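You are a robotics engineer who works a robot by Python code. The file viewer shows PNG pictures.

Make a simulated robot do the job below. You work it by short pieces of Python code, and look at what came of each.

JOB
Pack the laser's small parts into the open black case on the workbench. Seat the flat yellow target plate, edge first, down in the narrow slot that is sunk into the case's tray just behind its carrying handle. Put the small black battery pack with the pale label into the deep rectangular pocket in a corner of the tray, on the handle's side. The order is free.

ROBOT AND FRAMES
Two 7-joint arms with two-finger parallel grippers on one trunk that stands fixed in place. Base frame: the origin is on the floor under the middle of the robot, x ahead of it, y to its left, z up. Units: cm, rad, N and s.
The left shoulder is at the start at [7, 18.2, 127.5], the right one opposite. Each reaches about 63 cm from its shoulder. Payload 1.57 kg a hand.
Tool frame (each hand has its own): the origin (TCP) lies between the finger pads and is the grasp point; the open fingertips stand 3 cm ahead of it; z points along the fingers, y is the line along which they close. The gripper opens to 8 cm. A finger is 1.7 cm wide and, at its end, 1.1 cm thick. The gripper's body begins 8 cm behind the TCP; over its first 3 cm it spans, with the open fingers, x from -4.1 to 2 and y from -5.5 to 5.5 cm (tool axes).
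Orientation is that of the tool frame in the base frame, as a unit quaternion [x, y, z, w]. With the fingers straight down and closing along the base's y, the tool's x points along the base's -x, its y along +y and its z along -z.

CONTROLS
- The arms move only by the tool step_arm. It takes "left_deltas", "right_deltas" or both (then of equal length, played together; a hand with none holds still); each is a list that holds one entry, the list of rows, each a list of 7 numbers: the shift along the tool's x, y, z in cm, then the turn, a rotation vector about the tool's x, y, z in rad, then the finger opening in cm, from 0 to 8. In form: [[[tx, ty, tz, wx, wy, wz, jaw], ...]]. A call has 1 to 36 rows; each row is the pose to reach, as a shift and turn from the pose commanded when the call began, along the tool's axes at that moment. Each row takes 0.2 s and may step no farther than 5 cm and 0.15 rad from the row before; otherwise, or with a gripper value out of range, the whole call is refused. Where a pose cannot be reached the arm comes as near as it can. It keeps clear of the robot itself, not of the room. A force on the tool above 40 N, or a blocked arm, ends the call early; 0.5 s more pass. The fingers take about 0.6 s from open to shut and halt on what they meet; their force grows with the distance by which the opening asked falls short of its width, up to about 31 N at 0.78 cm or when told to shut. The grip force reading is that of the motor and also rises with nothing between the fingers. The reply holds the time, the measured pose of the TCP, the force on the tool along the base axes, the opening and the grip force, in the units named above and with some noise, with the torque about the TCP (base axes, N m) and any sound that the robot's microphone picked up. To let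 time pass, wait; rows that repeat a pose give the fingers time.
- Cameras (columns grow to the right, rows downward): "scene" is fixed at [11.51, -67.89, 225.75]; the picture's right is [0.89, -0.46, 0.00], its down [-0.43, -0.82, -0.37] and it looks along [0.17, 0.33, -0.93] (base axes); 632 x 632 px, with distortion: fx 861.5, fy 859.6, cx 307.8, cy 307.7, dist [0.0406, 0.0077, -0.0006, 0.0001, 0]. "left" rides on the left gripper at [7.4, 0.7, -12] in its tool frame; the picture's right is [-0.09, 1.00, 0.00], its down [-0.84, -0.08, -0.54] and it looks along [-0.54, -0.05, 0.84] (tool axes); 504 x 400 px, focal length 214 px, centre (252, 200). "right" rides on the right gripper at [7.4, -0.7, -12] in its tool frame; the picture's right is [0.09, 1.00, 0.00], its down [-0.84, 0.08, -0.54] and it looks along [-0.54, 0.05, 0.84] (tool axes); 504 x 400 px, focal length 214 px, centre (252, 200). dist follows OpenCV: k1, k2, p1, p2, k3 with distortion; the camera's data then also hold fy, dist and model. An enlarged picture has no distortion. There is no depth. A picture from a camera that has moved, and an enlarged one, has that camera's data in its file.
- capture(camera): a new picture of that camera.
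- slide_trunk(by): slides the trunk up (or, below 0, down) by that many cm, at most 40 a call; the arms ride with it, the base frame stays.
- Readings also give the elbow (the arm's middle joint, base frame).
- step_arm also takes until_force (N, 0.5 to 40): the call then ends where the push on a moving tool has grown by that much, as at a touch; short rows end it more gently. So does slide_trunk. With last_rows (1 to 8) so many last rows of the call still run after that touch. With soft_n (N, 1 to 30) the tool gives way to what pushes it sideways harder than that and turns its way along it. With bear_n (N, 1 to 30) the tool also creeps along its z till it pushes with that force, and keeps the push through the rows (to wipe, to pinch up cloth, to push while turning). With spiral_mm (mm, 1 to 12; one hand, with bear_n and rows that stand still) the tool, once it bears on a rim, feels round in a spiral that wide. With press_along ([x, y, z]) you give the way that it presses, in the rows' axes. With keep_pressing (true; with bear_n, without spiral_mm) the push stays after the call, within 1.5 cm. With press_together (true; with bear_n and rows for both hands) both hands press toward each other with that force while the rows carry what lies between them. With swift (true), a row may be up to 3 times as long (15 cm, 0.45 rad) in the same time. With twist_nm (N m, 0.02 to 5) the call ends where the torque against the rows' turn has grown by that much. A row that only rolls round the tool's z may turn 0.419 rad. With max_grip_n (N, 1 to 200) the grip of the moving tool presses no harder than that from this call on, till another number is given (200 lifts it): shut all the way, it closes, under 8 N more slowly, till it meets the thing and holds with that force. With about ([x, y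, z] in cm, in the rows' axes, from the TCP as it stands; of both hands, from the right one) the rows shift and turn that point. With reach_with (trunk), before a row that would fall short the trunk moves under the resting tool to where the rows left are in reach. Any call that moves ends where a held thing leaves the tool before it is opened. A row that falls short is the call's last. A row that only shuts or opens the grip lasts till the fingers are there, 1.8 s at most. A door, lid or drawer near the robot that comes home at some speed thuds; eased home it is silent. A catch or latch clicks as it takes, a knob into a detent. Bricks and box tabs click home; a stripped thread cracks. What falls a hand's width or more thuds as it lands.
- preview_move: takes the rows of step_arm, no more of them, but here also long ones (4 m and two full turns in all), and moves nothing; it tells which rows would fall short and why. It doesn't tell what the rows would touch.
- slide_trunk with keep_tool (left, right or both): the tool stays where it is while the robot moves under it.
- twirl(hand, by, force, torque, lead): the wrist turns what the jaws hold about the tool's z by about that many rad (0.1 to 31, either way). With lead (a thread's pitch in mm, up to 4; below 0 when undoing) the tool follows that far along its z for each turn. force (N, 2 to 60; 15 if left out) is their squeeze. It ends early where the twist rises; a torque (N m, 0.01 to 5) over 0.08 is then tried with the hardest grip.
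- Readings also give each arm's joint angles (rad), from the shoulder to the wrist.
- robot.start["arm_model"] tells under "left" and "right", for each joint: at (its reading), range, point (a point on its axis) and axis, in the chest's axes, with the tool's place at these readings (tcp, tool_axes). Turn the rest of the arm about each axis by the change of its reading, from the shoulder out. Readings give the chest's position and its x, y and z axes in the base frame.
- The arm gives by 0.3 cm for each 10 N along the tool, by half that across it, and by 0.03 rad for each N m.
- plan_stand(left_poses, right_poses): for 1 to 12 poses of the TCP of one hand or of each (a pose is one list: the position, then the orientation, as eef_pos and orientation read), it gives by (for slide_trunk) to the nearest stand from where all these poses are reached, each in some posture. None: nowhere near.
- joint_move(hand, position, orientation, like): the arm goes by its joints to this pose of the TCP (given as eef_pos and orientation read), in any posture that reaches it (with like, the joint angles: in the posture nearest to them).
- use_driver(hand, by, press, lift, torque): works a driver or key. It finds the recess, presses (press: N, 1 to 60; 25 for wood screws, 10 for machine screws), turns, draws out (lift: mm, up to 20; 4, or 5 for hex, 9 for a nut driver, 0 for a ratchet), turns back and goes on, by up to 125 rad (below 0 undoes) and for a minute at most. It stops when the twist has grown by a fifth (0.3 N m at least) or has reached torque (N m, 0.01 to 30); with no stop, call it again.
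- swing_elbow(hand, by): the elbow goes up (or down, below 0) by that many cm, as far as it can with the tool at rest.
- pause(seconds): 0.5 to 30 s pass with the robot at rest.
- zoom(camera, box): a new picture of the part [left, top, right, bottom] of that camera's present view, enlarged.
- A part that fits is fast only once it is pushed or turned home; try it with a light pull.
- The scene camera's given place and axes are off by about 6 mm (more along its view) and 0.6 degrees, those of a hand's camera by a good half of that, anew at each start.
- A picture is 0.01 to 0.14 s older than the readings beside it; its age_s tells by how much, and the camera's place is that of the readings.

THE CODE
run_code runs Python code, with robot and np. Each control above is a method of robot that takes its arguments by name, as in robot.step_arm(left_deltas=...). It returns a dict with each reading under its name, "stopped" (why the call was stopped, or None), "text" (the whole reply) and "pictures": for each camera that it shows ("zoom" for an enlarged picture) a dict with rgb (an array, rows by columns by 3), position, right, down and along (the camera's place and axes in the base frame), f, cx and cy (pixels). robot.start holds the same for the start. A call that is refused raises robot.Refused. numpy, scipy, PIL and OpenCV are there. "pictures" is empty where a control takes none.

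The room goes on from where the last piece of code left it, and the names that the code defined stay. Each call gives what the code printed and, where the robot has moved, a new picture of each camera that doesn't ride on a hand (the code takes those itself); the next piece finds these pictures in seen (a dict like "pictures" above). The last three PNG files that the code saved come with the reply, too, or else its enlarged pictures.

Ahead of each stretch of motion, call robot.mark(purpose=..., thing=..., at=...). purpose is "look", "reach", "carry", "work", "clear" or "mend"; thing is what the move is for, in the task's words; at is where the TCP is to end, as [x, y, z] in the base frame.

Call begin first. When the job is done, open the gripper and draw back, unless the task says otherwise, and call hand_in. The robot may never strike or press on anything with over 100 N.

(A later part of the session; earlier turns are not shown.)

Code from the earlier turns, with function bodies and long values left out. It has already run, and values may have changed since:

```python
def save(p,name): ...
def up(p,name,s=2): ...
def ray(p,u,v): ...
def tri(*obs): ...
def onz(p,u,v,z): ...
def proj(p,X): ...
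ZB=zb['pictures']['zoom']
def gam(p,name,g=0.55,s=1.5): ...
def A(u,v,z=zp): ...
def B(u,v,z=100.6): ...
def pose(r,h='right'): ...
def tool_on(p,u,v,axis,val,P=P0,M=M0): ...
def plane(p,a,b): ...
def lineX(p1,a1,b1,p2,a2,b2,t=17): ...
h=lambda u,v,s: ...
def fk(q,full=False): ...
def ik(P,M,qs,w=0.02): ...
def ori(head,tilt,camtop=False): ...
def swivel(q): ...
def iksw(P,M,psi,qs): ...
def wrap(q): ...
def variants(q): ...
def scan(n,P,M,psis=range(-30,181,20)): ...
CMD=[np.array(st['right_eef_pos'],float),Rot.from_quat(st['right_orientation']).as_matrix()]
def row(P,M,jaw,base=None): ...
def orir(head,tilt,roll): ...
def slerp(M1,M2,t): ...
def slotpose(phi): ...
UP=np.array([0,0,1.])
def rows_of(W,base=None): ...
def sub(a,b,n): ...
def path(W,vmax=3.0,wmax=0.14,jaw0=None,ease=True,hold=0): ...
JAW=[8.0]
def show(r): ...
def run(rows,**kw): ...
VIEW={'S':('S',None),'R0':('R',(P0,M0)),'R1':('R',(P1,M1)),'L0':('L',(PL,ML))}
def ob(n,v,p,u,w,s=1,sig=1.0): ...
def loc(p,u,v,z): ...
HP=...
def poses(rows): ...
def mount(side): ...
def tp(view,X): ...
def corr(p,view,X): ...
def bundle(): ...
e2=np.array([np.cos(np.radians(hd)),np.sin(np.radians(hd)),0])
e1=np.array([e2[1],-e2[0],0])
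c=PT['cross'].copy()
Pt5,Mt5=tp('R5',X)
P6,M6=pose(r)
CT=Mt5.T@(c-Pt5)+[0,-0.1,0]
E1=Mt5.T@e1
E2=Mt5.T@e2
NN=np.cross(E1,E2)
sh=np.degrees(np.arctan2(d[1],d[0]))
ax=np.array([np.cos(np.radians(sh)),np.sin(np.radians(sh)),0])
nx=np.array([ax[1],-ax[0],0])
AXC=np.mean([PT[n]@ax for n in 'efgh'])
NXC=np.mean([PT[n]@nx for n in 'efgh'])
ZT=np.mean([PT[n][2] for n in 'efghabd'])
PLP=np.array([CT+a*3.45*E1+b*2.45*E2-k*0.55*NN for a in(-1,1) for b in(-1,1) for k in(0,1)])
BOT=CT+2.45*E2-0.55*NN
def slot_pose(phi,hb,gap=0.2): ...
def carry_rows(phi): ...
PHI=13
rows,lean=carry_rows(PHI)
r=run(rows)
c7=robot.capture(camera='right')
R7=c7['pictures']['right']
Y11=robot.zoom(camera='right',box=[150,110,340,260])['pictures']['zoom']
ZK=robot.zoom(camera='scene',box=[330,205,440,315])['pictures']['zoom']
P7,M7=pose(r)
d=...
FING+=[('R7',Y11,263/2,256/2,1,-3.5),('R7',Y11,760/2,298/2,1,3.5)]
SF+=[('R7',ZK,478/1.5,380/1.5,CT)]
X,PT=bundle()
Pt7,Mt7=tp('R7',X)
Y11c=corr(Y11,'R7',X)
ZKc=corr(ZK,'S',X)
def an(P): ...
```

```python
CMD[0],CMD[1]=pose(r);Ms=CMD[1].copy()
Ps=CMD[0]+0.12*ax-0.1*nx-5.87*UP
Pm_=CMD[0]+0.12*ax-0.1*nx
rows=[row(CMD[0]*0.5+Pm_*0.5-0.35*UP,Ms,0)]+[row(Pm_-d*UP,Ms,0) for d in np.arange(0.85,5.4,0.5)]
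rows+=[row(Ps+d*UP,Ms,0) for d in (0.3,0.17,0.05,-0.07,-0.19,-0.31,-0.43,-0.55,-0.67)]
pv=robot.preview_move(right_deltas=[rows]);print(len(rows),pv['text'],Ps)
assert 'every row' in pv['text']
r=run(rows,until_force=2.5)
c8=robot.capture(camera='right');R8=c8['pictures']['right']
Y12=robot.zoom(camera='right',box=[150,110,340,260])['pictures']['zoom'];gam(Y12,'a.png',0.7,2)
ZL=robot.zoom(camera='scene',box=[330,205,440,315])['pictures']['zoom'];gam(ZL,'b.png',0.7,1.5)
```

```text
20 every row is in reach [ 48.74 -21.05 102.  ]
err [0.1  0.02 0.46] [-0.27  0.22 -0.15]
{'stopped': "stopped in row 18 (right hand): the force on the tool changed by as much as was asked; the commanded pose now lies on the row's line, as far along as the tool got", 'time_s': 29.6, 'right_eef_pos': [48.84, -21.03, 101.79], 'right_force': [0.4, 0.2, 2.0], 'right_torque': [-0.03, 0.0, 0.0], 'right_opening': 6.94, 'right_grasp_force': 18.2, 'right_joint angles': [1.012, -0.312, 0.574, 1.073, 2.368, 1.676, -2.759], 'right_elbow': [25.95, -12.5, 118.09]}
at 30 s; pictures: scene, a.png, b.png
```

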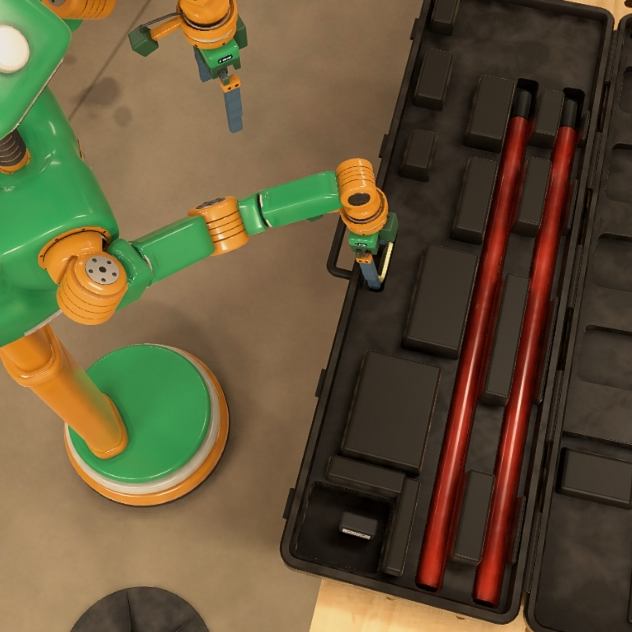

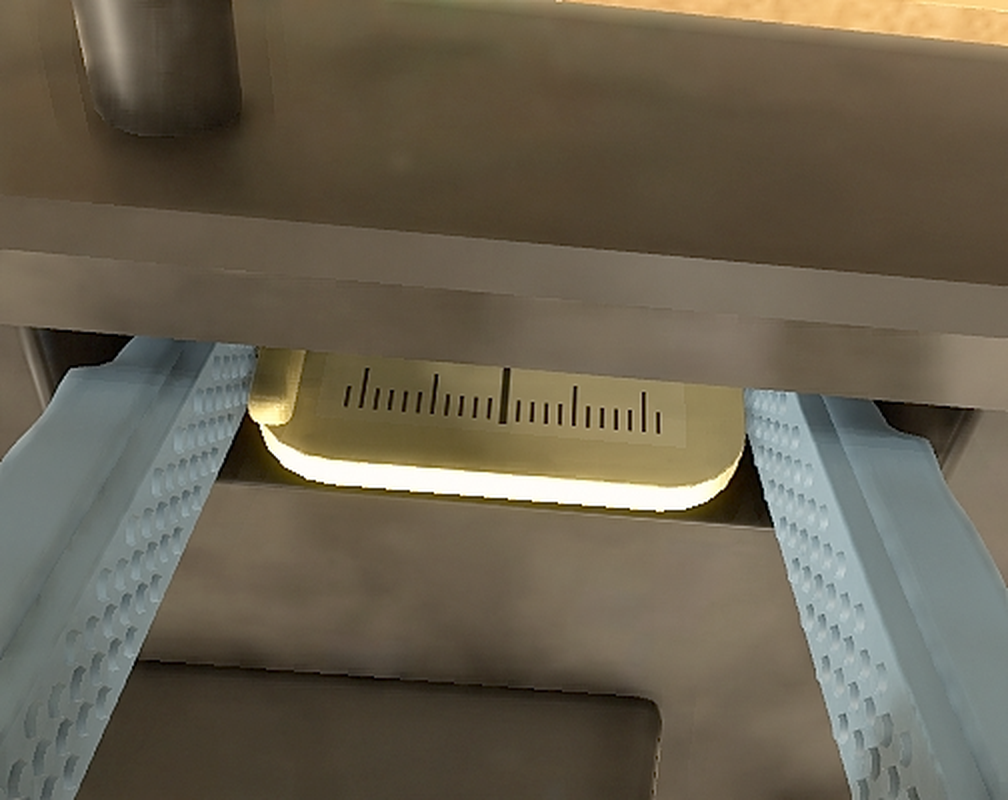

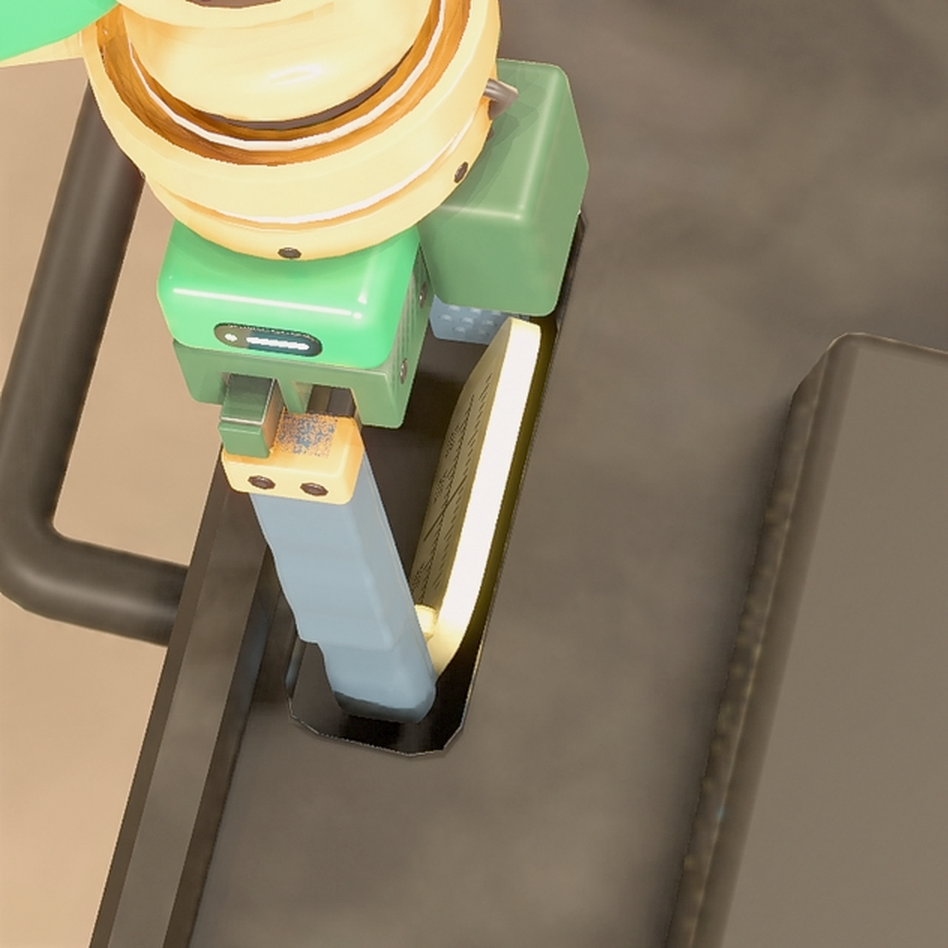

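```python
CMD[0],CMD[1]=pose(r);Ms=CMD[1].copy();Pr=CMD[0].copy()
Pe=Pr+13*UP-6*ax-3*nx
rows=[row(Pr,Ms,7.35),row(Pr,Ms,7.75),row(Pr,Ms,7.75)]
rows+=path([(Pr+2.5*UP,Ms,7.75),(Pr+6.5*UP-0.4*ax-0.2*nx,Ms,7.75),(Pe,Ms,8)],vmax=2.0,jaw0=7.75)
for x in rows[3:]: x[6]=7.75
for x in rows[-4:]: x[6]=8.0
for x in rows[1:-4]: x[6]=7.68
pv=robot.preview_move(right_deltas=[rows]);print(len(rows),pv['text'])
B_=np.array([an(P) for P,M in poses(rows)]);print(np.c_[B_,[x[6] for x in rows]])
assert 'every row' in pv['text']
robot.mark(purpose='clear',thing='target plate',at=[float(x) for x in Pe])
r=run(rows);print(r['text'][-300:])
c9=robot.capture(camera='right');R9=c9['pictures']['right'];gam(R9,'R9.png',0.7,2)
ZM=robot.zoom(camera='scene',box=[330,205,440,315])['pictures']['zoom'];gam(ZM,'b.png',0.7,1.5)
ZN=robot.zoom(camera='scene',box=[290,470,410,590])['pictures']['zoom'];gam(ZN,'c.png',0.6,1.5)
```

```text
13 right hand would fall short: row 10, 11, 12, 13 (row 10: the arm would meet the robot's body; short by 1.9 cm and 0.0 rad; another posture of the arm reaches the last pose; with reach_with the robot looks for a place from which the rows are in reach)
[[ 16.86  50.43 101.79   7.35]
 [ 16.86  50.43 101.79   7.68]
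 [ 16.86  50.43 101.79   7.68]
 [ 16.86  50.44 102.48   7.68]
 [ 16.86  50.44 103.87   7.68]
 [ 16.79  50.42 105.85   7.68]
 [ 16.55  50.32 107.81   7.68]
 [ 16.04  49.89 109.67   7.68]
 [ 15.07  49.39 111.31   7.68]
 [ 13.8   48.81 112.71   8.  ]
 [ 12.34  48.15 113.88   8.  ]
 [ 11.34  47.67 114.52   8.  ]
 [ 10.86  47.43 114.79   8.  ]]
Traceback (most recent call last):
  File "code34", line 11, in <module>
    assert 'every row' in pv['text']
           ^^^^^^^^^^^^^^^^^^^^^^^^^
AssertionError
at 30 s; pictures: scene
```

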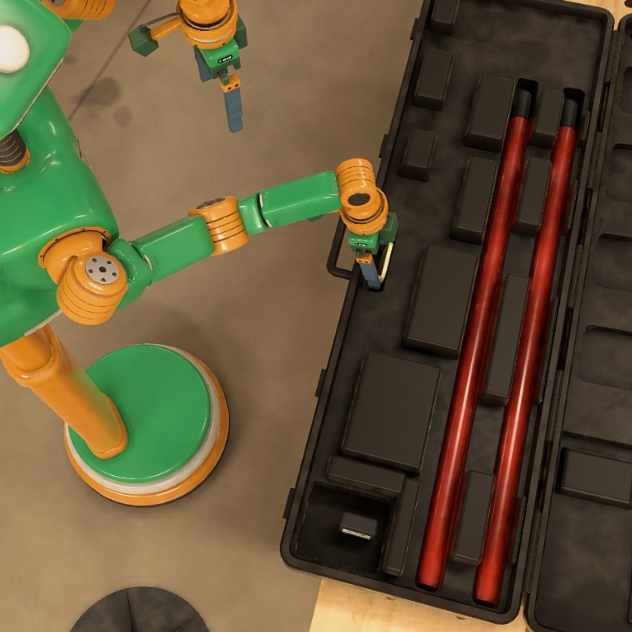

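```python
def back_rows(da,dn,dz,Me):
    Pe=Pr+dz*UP+da*ax+dn*nx
    rows=[row(Pr,Ms,7.3),row(Pr,Ms,7.68),row(Pr,Ms,7.68)]
    rr=path([(Pr+2.5*UP,Ms,7.68),(Pr+6.3*UP-0.3*ax,Ms,7.68),(Pe,Me,7.68)],vmax=2.0,jaw0=7.68)
    for x in rr:x[6]=7.68
    for x in rr[-4:]:x[6]=8.0
    return rows+rr,Pe
for da,dn,dz,Me in [(-7,0,13,Ms),(-7,1.5,13,Ms),(-7,0,13,ori(sh-90+15,10)),(-8,0,13,ori(sh-90+20,8))]:
    rows,Pe=back_rows(da,dn,dz,Me);print(da,dn,dz,len(rows),Pe,robot.preview_move(right_deltas=[rows])['text'])
```

```text
-7 0 13 14 [ 44.18 -26.25 114.79] right hand would fall short: row 11, 12, 13, 14 (row 11: the arm would meet the robot's body; short by 1.6 cm and 0.0 rad; another posture of the arm reaches the last pose; with reach_with the robot looks for a place from which the rows are in reach)
-7 1.5 13 14 [ 45.29 -27.25 114.79] right hand would fall short: row 12, 13, 14 (row 12: joint 6, 7 at its end (1 is at the shoulder); short by 1.9 cm and 0.0 rad; another posture of the arm reaches the last pose; with reach_with the robot looks for a place from which the rows are in reach)
-7 0 13 14 [ 44.18 -26.25 114.79] right hand would fall short: row 10, 11, 12, 13, 14 (row 10: the arm would meet the robot's body; short by 0.6 cm and 0.017 rad; another posture of the arm reaches the last pose; with reach_with the robot looks for a place from which the rows are in reach)
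-8 0 13 14 [ 43.51 -27.   114.79] right hand would fall short: row 10, 11, 12, 13, 14 (row 10: joint 6, 7 at its end (1 is at the shoulder); short by 0.9 cm and 0.035 rad; another posture of the arm reaches the last pose; with reach_with the robot looks for a place from which the rows are in reach)
at 30 s; pictures: scene
```

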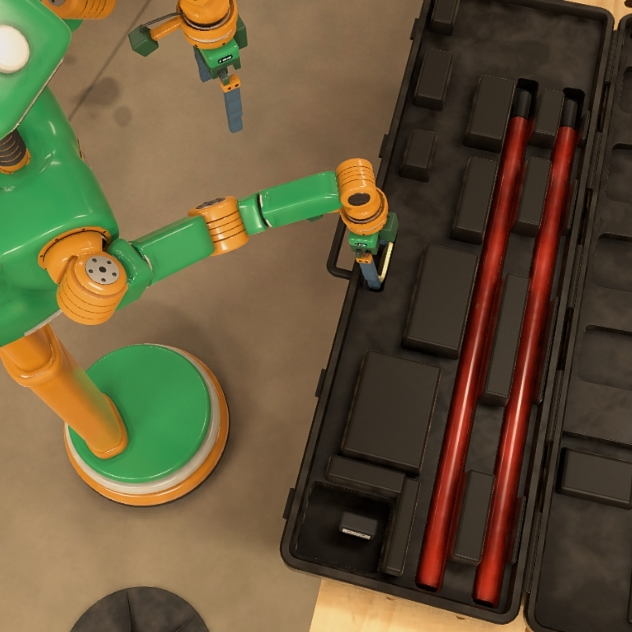

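```python
for da,dn,dz,t in [(-4,0,12,0.25),(-5,1,12,0.3),(-3,1,11,0.3),(-6,0,13,0.4)]:
    rows,Pe=back_rows(da,dn,dz,slerp(Ms,M6,t))
    print(da,dn,dz,t,len(rows),Pe,robot.preview_move(right_deltas=[rows])['text'])
    print([round(float((P+HP@M.T)[:,2].min()),1) for P,M in poses(rows)],[round(float(np.linalg.norm(x[3:6])),2) for x in rows])
```

```text
-4 0 12 0.25 13 [ 46.17 -24.01 113.79] every row is in reach
[98.6, 98.6, 98.6, 99.3, 100.7, 102.7, 104.6, 106.5, 107.8, 108.5, 109.1, 109.3, 109.4] [0.0, 0.0, 0.0, 0.0, 0.0, 0.0, 0.0, 0.04, 0.17, 0.3, 0.44, 0.53, 0.57]
-5 1 12 0.3 14 [ 46.25 -25.42 113.79] every row is in reach
[98.6, 98.6, 98.6, 99.3, 100.7, 102.6, 104.5, 106.3, 107.6, 108.4, 108.8, 109.1, 109.2, 109.2] [0.0, 0.0, 0.0, 0.0, 0.0, 0.0, 0.0, 0.03, 0.15, 0.29, 0.42, 0.56, 0.64, 0.69]
-3 1 11 0.3 14 [ 47.59 -23.93 112.79] every row is in reach
[98.6, 98.6, 98.6, 99.3, 100.6, 102.5, 104.4, 106.2, 107.4, 107.9, 108.2, 108.3, 108.3, 108.2] [0.0, 0.0, 0.0, 0.0, 0.0, 0.0, 0.0, 0.03, 0.16, 0.29, 0.43, 0.56, 0.65, 0.69]
-6 0 13 0.4 16 [ 44.84 -25.5  114.79] every row is in reach
[98.6, 98.6, 98.6, 99.3, 100.6, 102.5, 104.4, 106.3, 107.7, 108.6, 109.2, 109.6, 109.8, 109.9, 110.0, 110.0] [0.0, 0.0, 0.0, 0.0, 0.0, 0.0, 0.0, 0.02, 0.12, 0.26, 0.39, 0.52, 0.65, 0.79, 0.87, 0.91]
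at 30 s; pictures: scene
```

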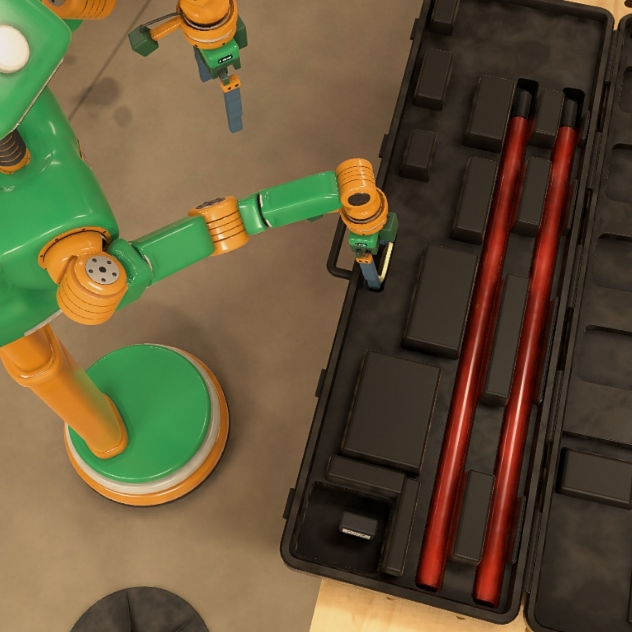

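```python
rows,Pe=back_rows(-8,0,15,slerp(Ms,M6,0.4))
pv=robot.preview_move(right_deltas=[rows]);print(pv['text'])
if 'every row' not in pv['text']: rows,Pe=back_rows(-6,0,13,slerp(Ms,M6,0.4))
robot.mark(purpose='clear',thing='target plate',at=[float(x) for x in Pe])
r=run(rows);print(r['text'][-300:])
c9=robot.capture(camera='right');R9=c9['pictures']['right'];gam(R9,'R9.png',0.7,2)
ZM=robot.zoom(camera='scene',box=[330,205,440,315])['pictures']['zoom'];gam(ZM,'b.png',0.7,1.5)
ZN=robot.zoom(camera='scene',box=[290,470,410,590])['pictures']['zoom'];gam(ZN,'c.png',0.6,1.5)
```

```text
right hand would fall short: row 11 (row 11: the arm would meet the robot's body; short by 0.8 cm and 0.07 rad; another posture of the arm reaches the last pose; with reach_with the robot looks for a place from which the rows are in reach)
err [-0.1   0.04  0.05] [ 0.26 -0.28  0.  ]
{'stopped': None, 'time_s': 33.3, 'right_eef_pos': [44.74, -25.46, 114.84], 'right_force': [0.7, 0.3, 0.8], 'right_torque': [0.03, 0.03, 0.02], 'right_opening': 7.98, 'right_grasp_force': 0.1, 'right_joint angles': [1.548, -0.25, 1.267, 1.473, 2.11, 2.025, -2.731], 'right_elbow': [28.74, -15.01, 127.82]}
48, -0.25, 1.267, 1.473, 2.11, 2.025, -2.731]
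right_elbow: [28.74, -15.01, 127.82]
right joints allow a turn about the tool's z of: [5.76, 0.0]
trunk travel left (down, up): [-91.2, 2.8]
chest position: [0.35, -0.18, 127.68]
chest axes: [[1.0, 0.0, -0.0029], [0.0, 1.0, 0.001], [0.0029, -0.001, 1.0]]
at 33 s; pictures: scene, R9.png, b.png, c.png
```

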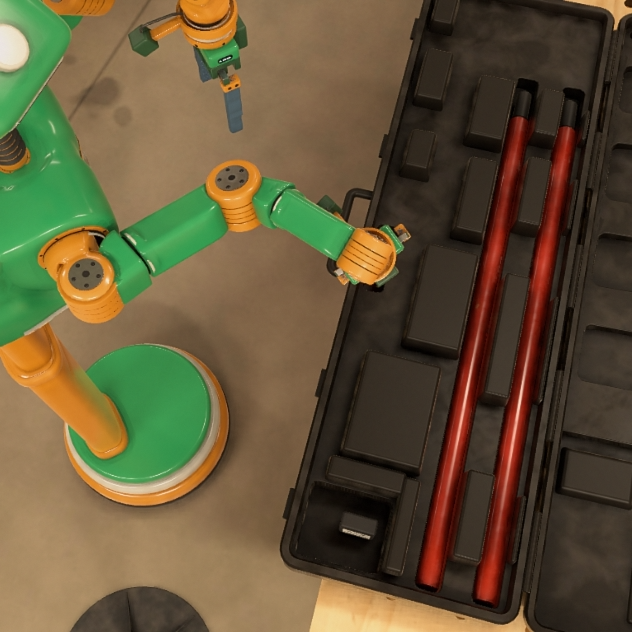

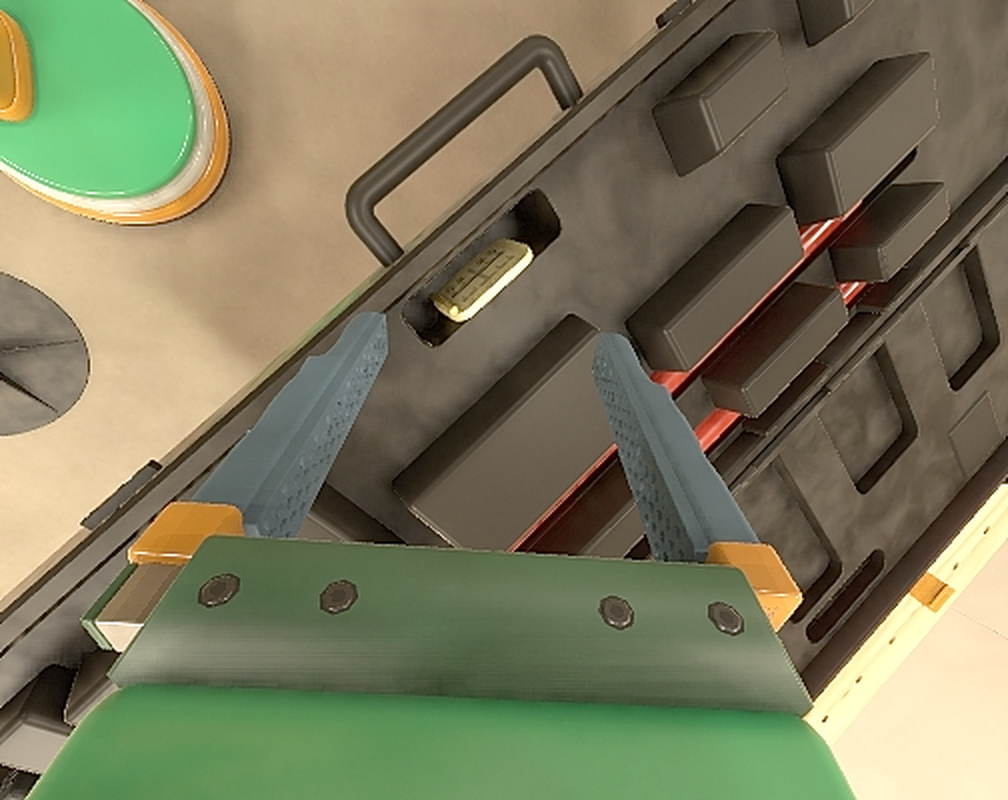

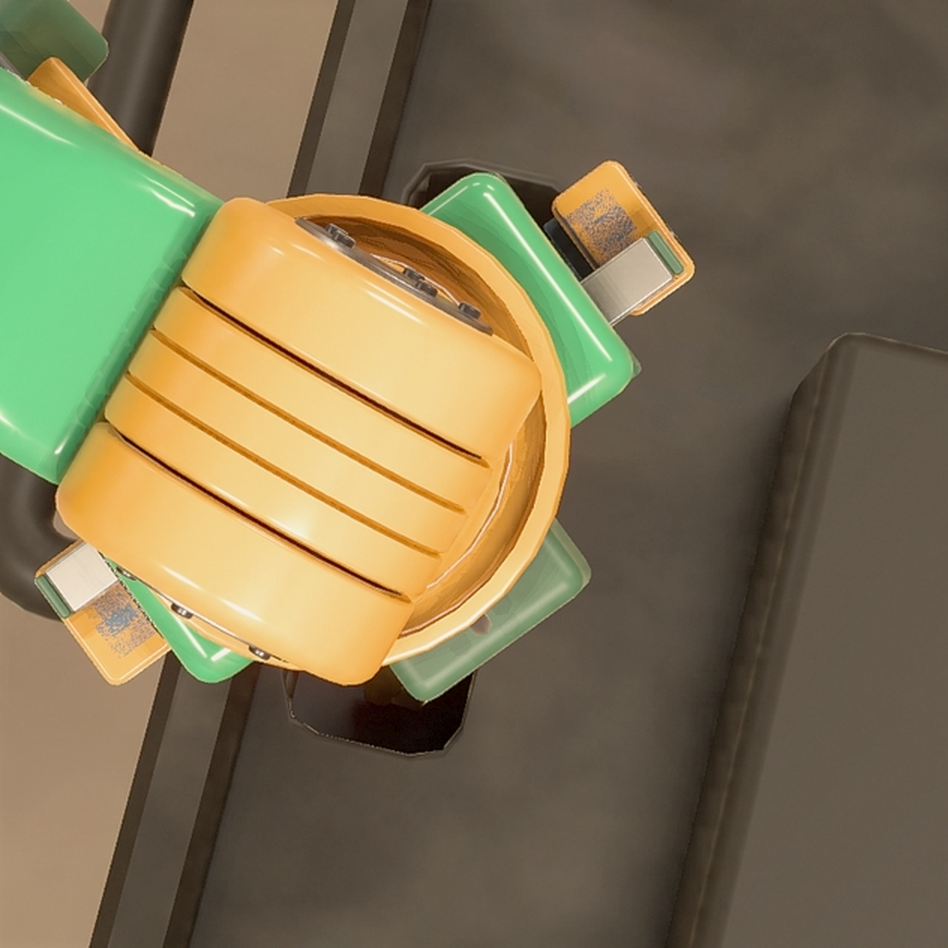

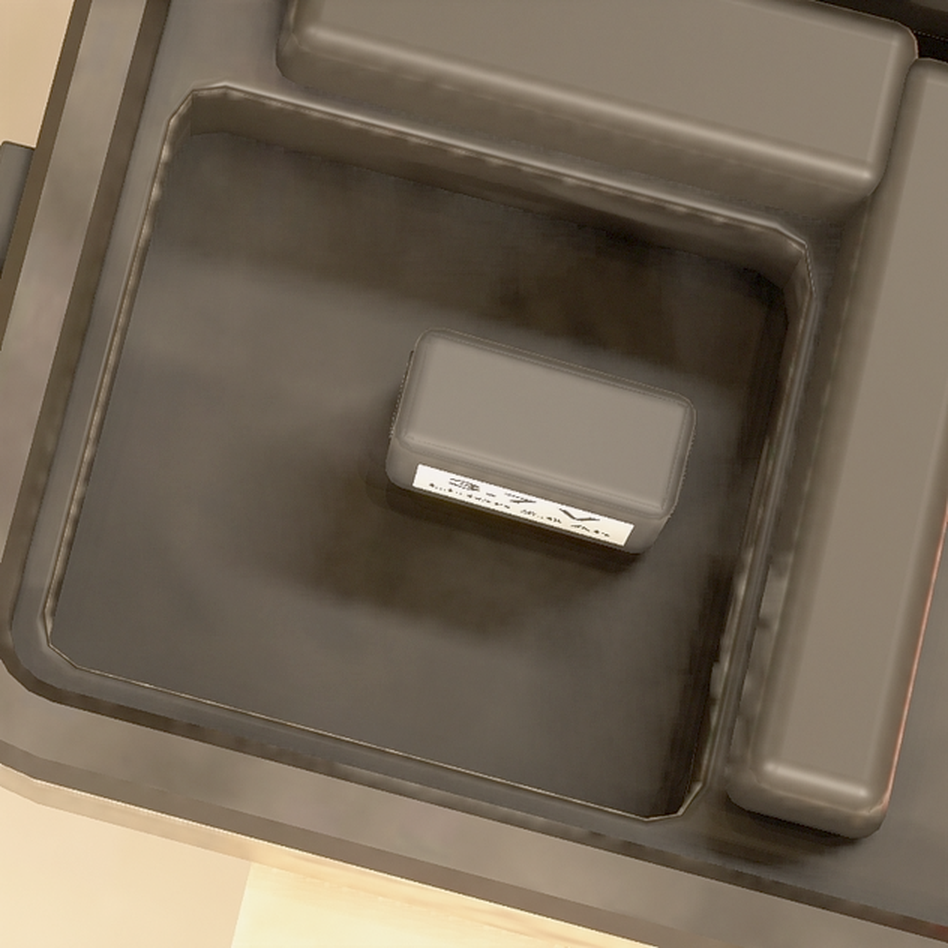

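```python
P9,M9=pose(r);VIEW['R9']=('R',(P9,M9))
Y13=robot.zoom(camera='right',box=[190,88,300,178])['pictures']['zoom'];gam(Y13,'a.png',0.8,2)
Y14=robot.zoom(camera='left',box=[130,150,230,230])['pictures']['zoom'];gam(Y14,'b.png',0.8,2)
Y13c=corr(Y13,'R9',X)
Pf=Pr+np.array([0.05,-0.09,-0.1])
print(an(Pf+Ms@CT),[proj(Y13c,Pf+Ms@(CT+d))*2 for d in (0*E1,-2.43*E1,2.43*E1,1.62*E2,-1.63*E2)])
print([proj(Y13c,PT[n])*2 for n in ('f','f2','h','c2')])
```

```text
[16.83 51.4  98.65] [array([450.44, 442.61]), array([334.01, 547.84]), array([564.91, 339.15]), array([406.4 , 426.26]), array([498.82, 460.55])]
[array([206.8 , 757.17]), array([247.97, 774.46]), array([816.52, 198.66]), array([824.4 , 246.74])]
at 33 s; pictures: a.png, b.png
```

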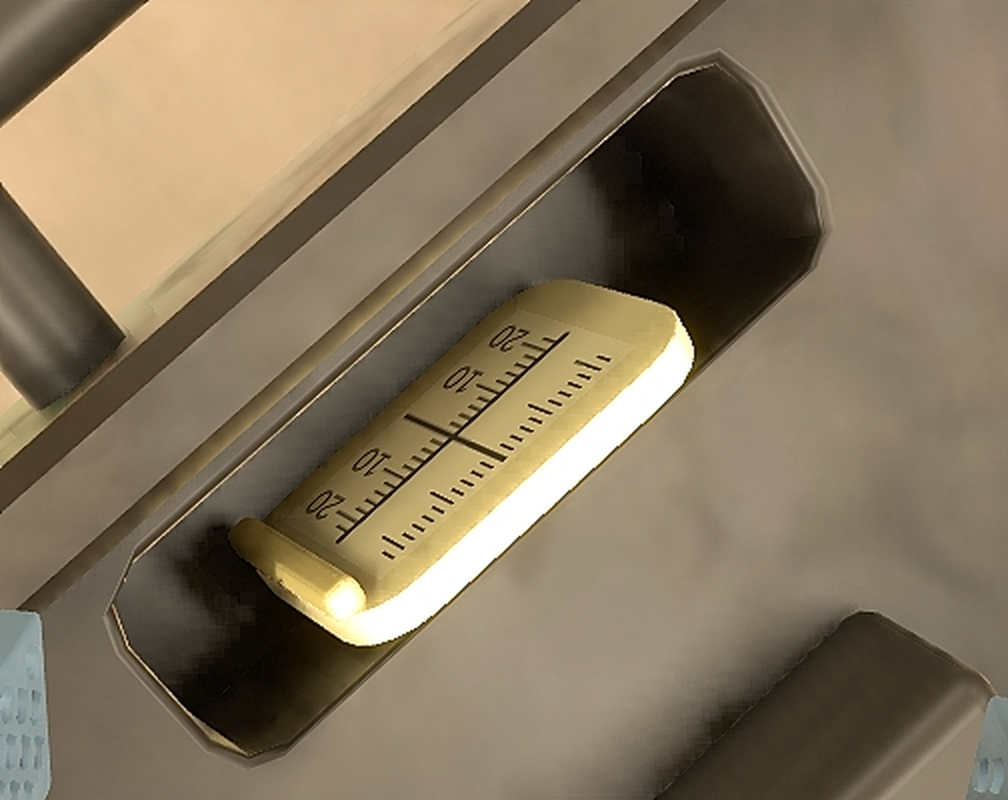

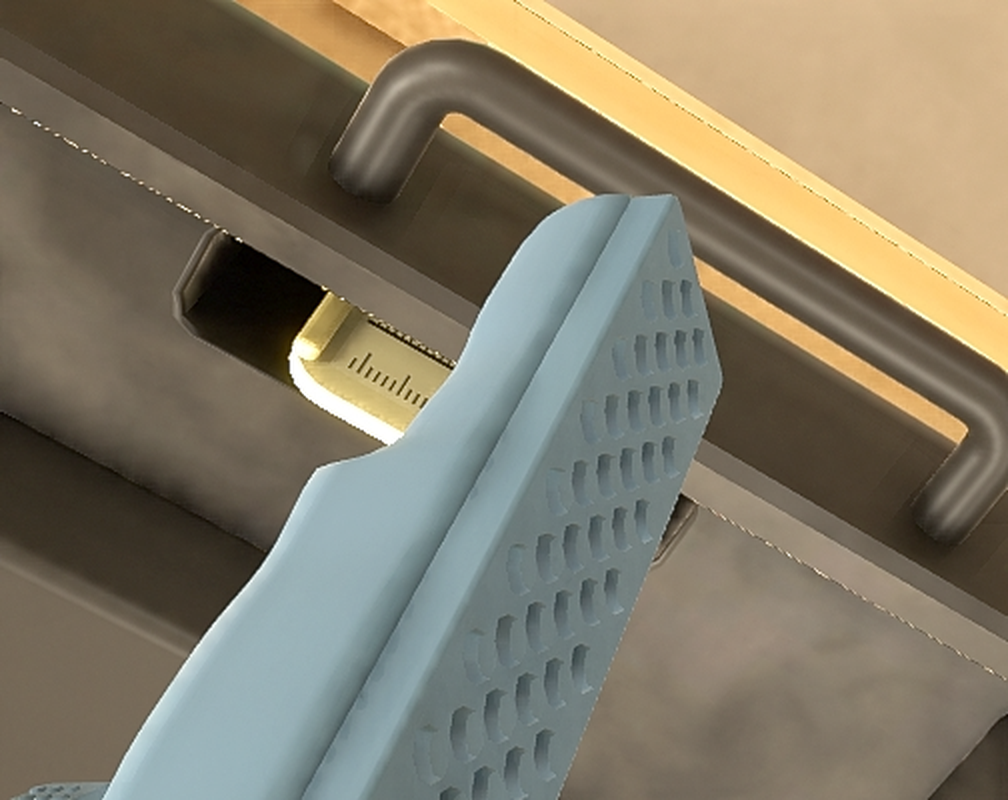

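Request:
hand_in()

```text
Handed in.
```

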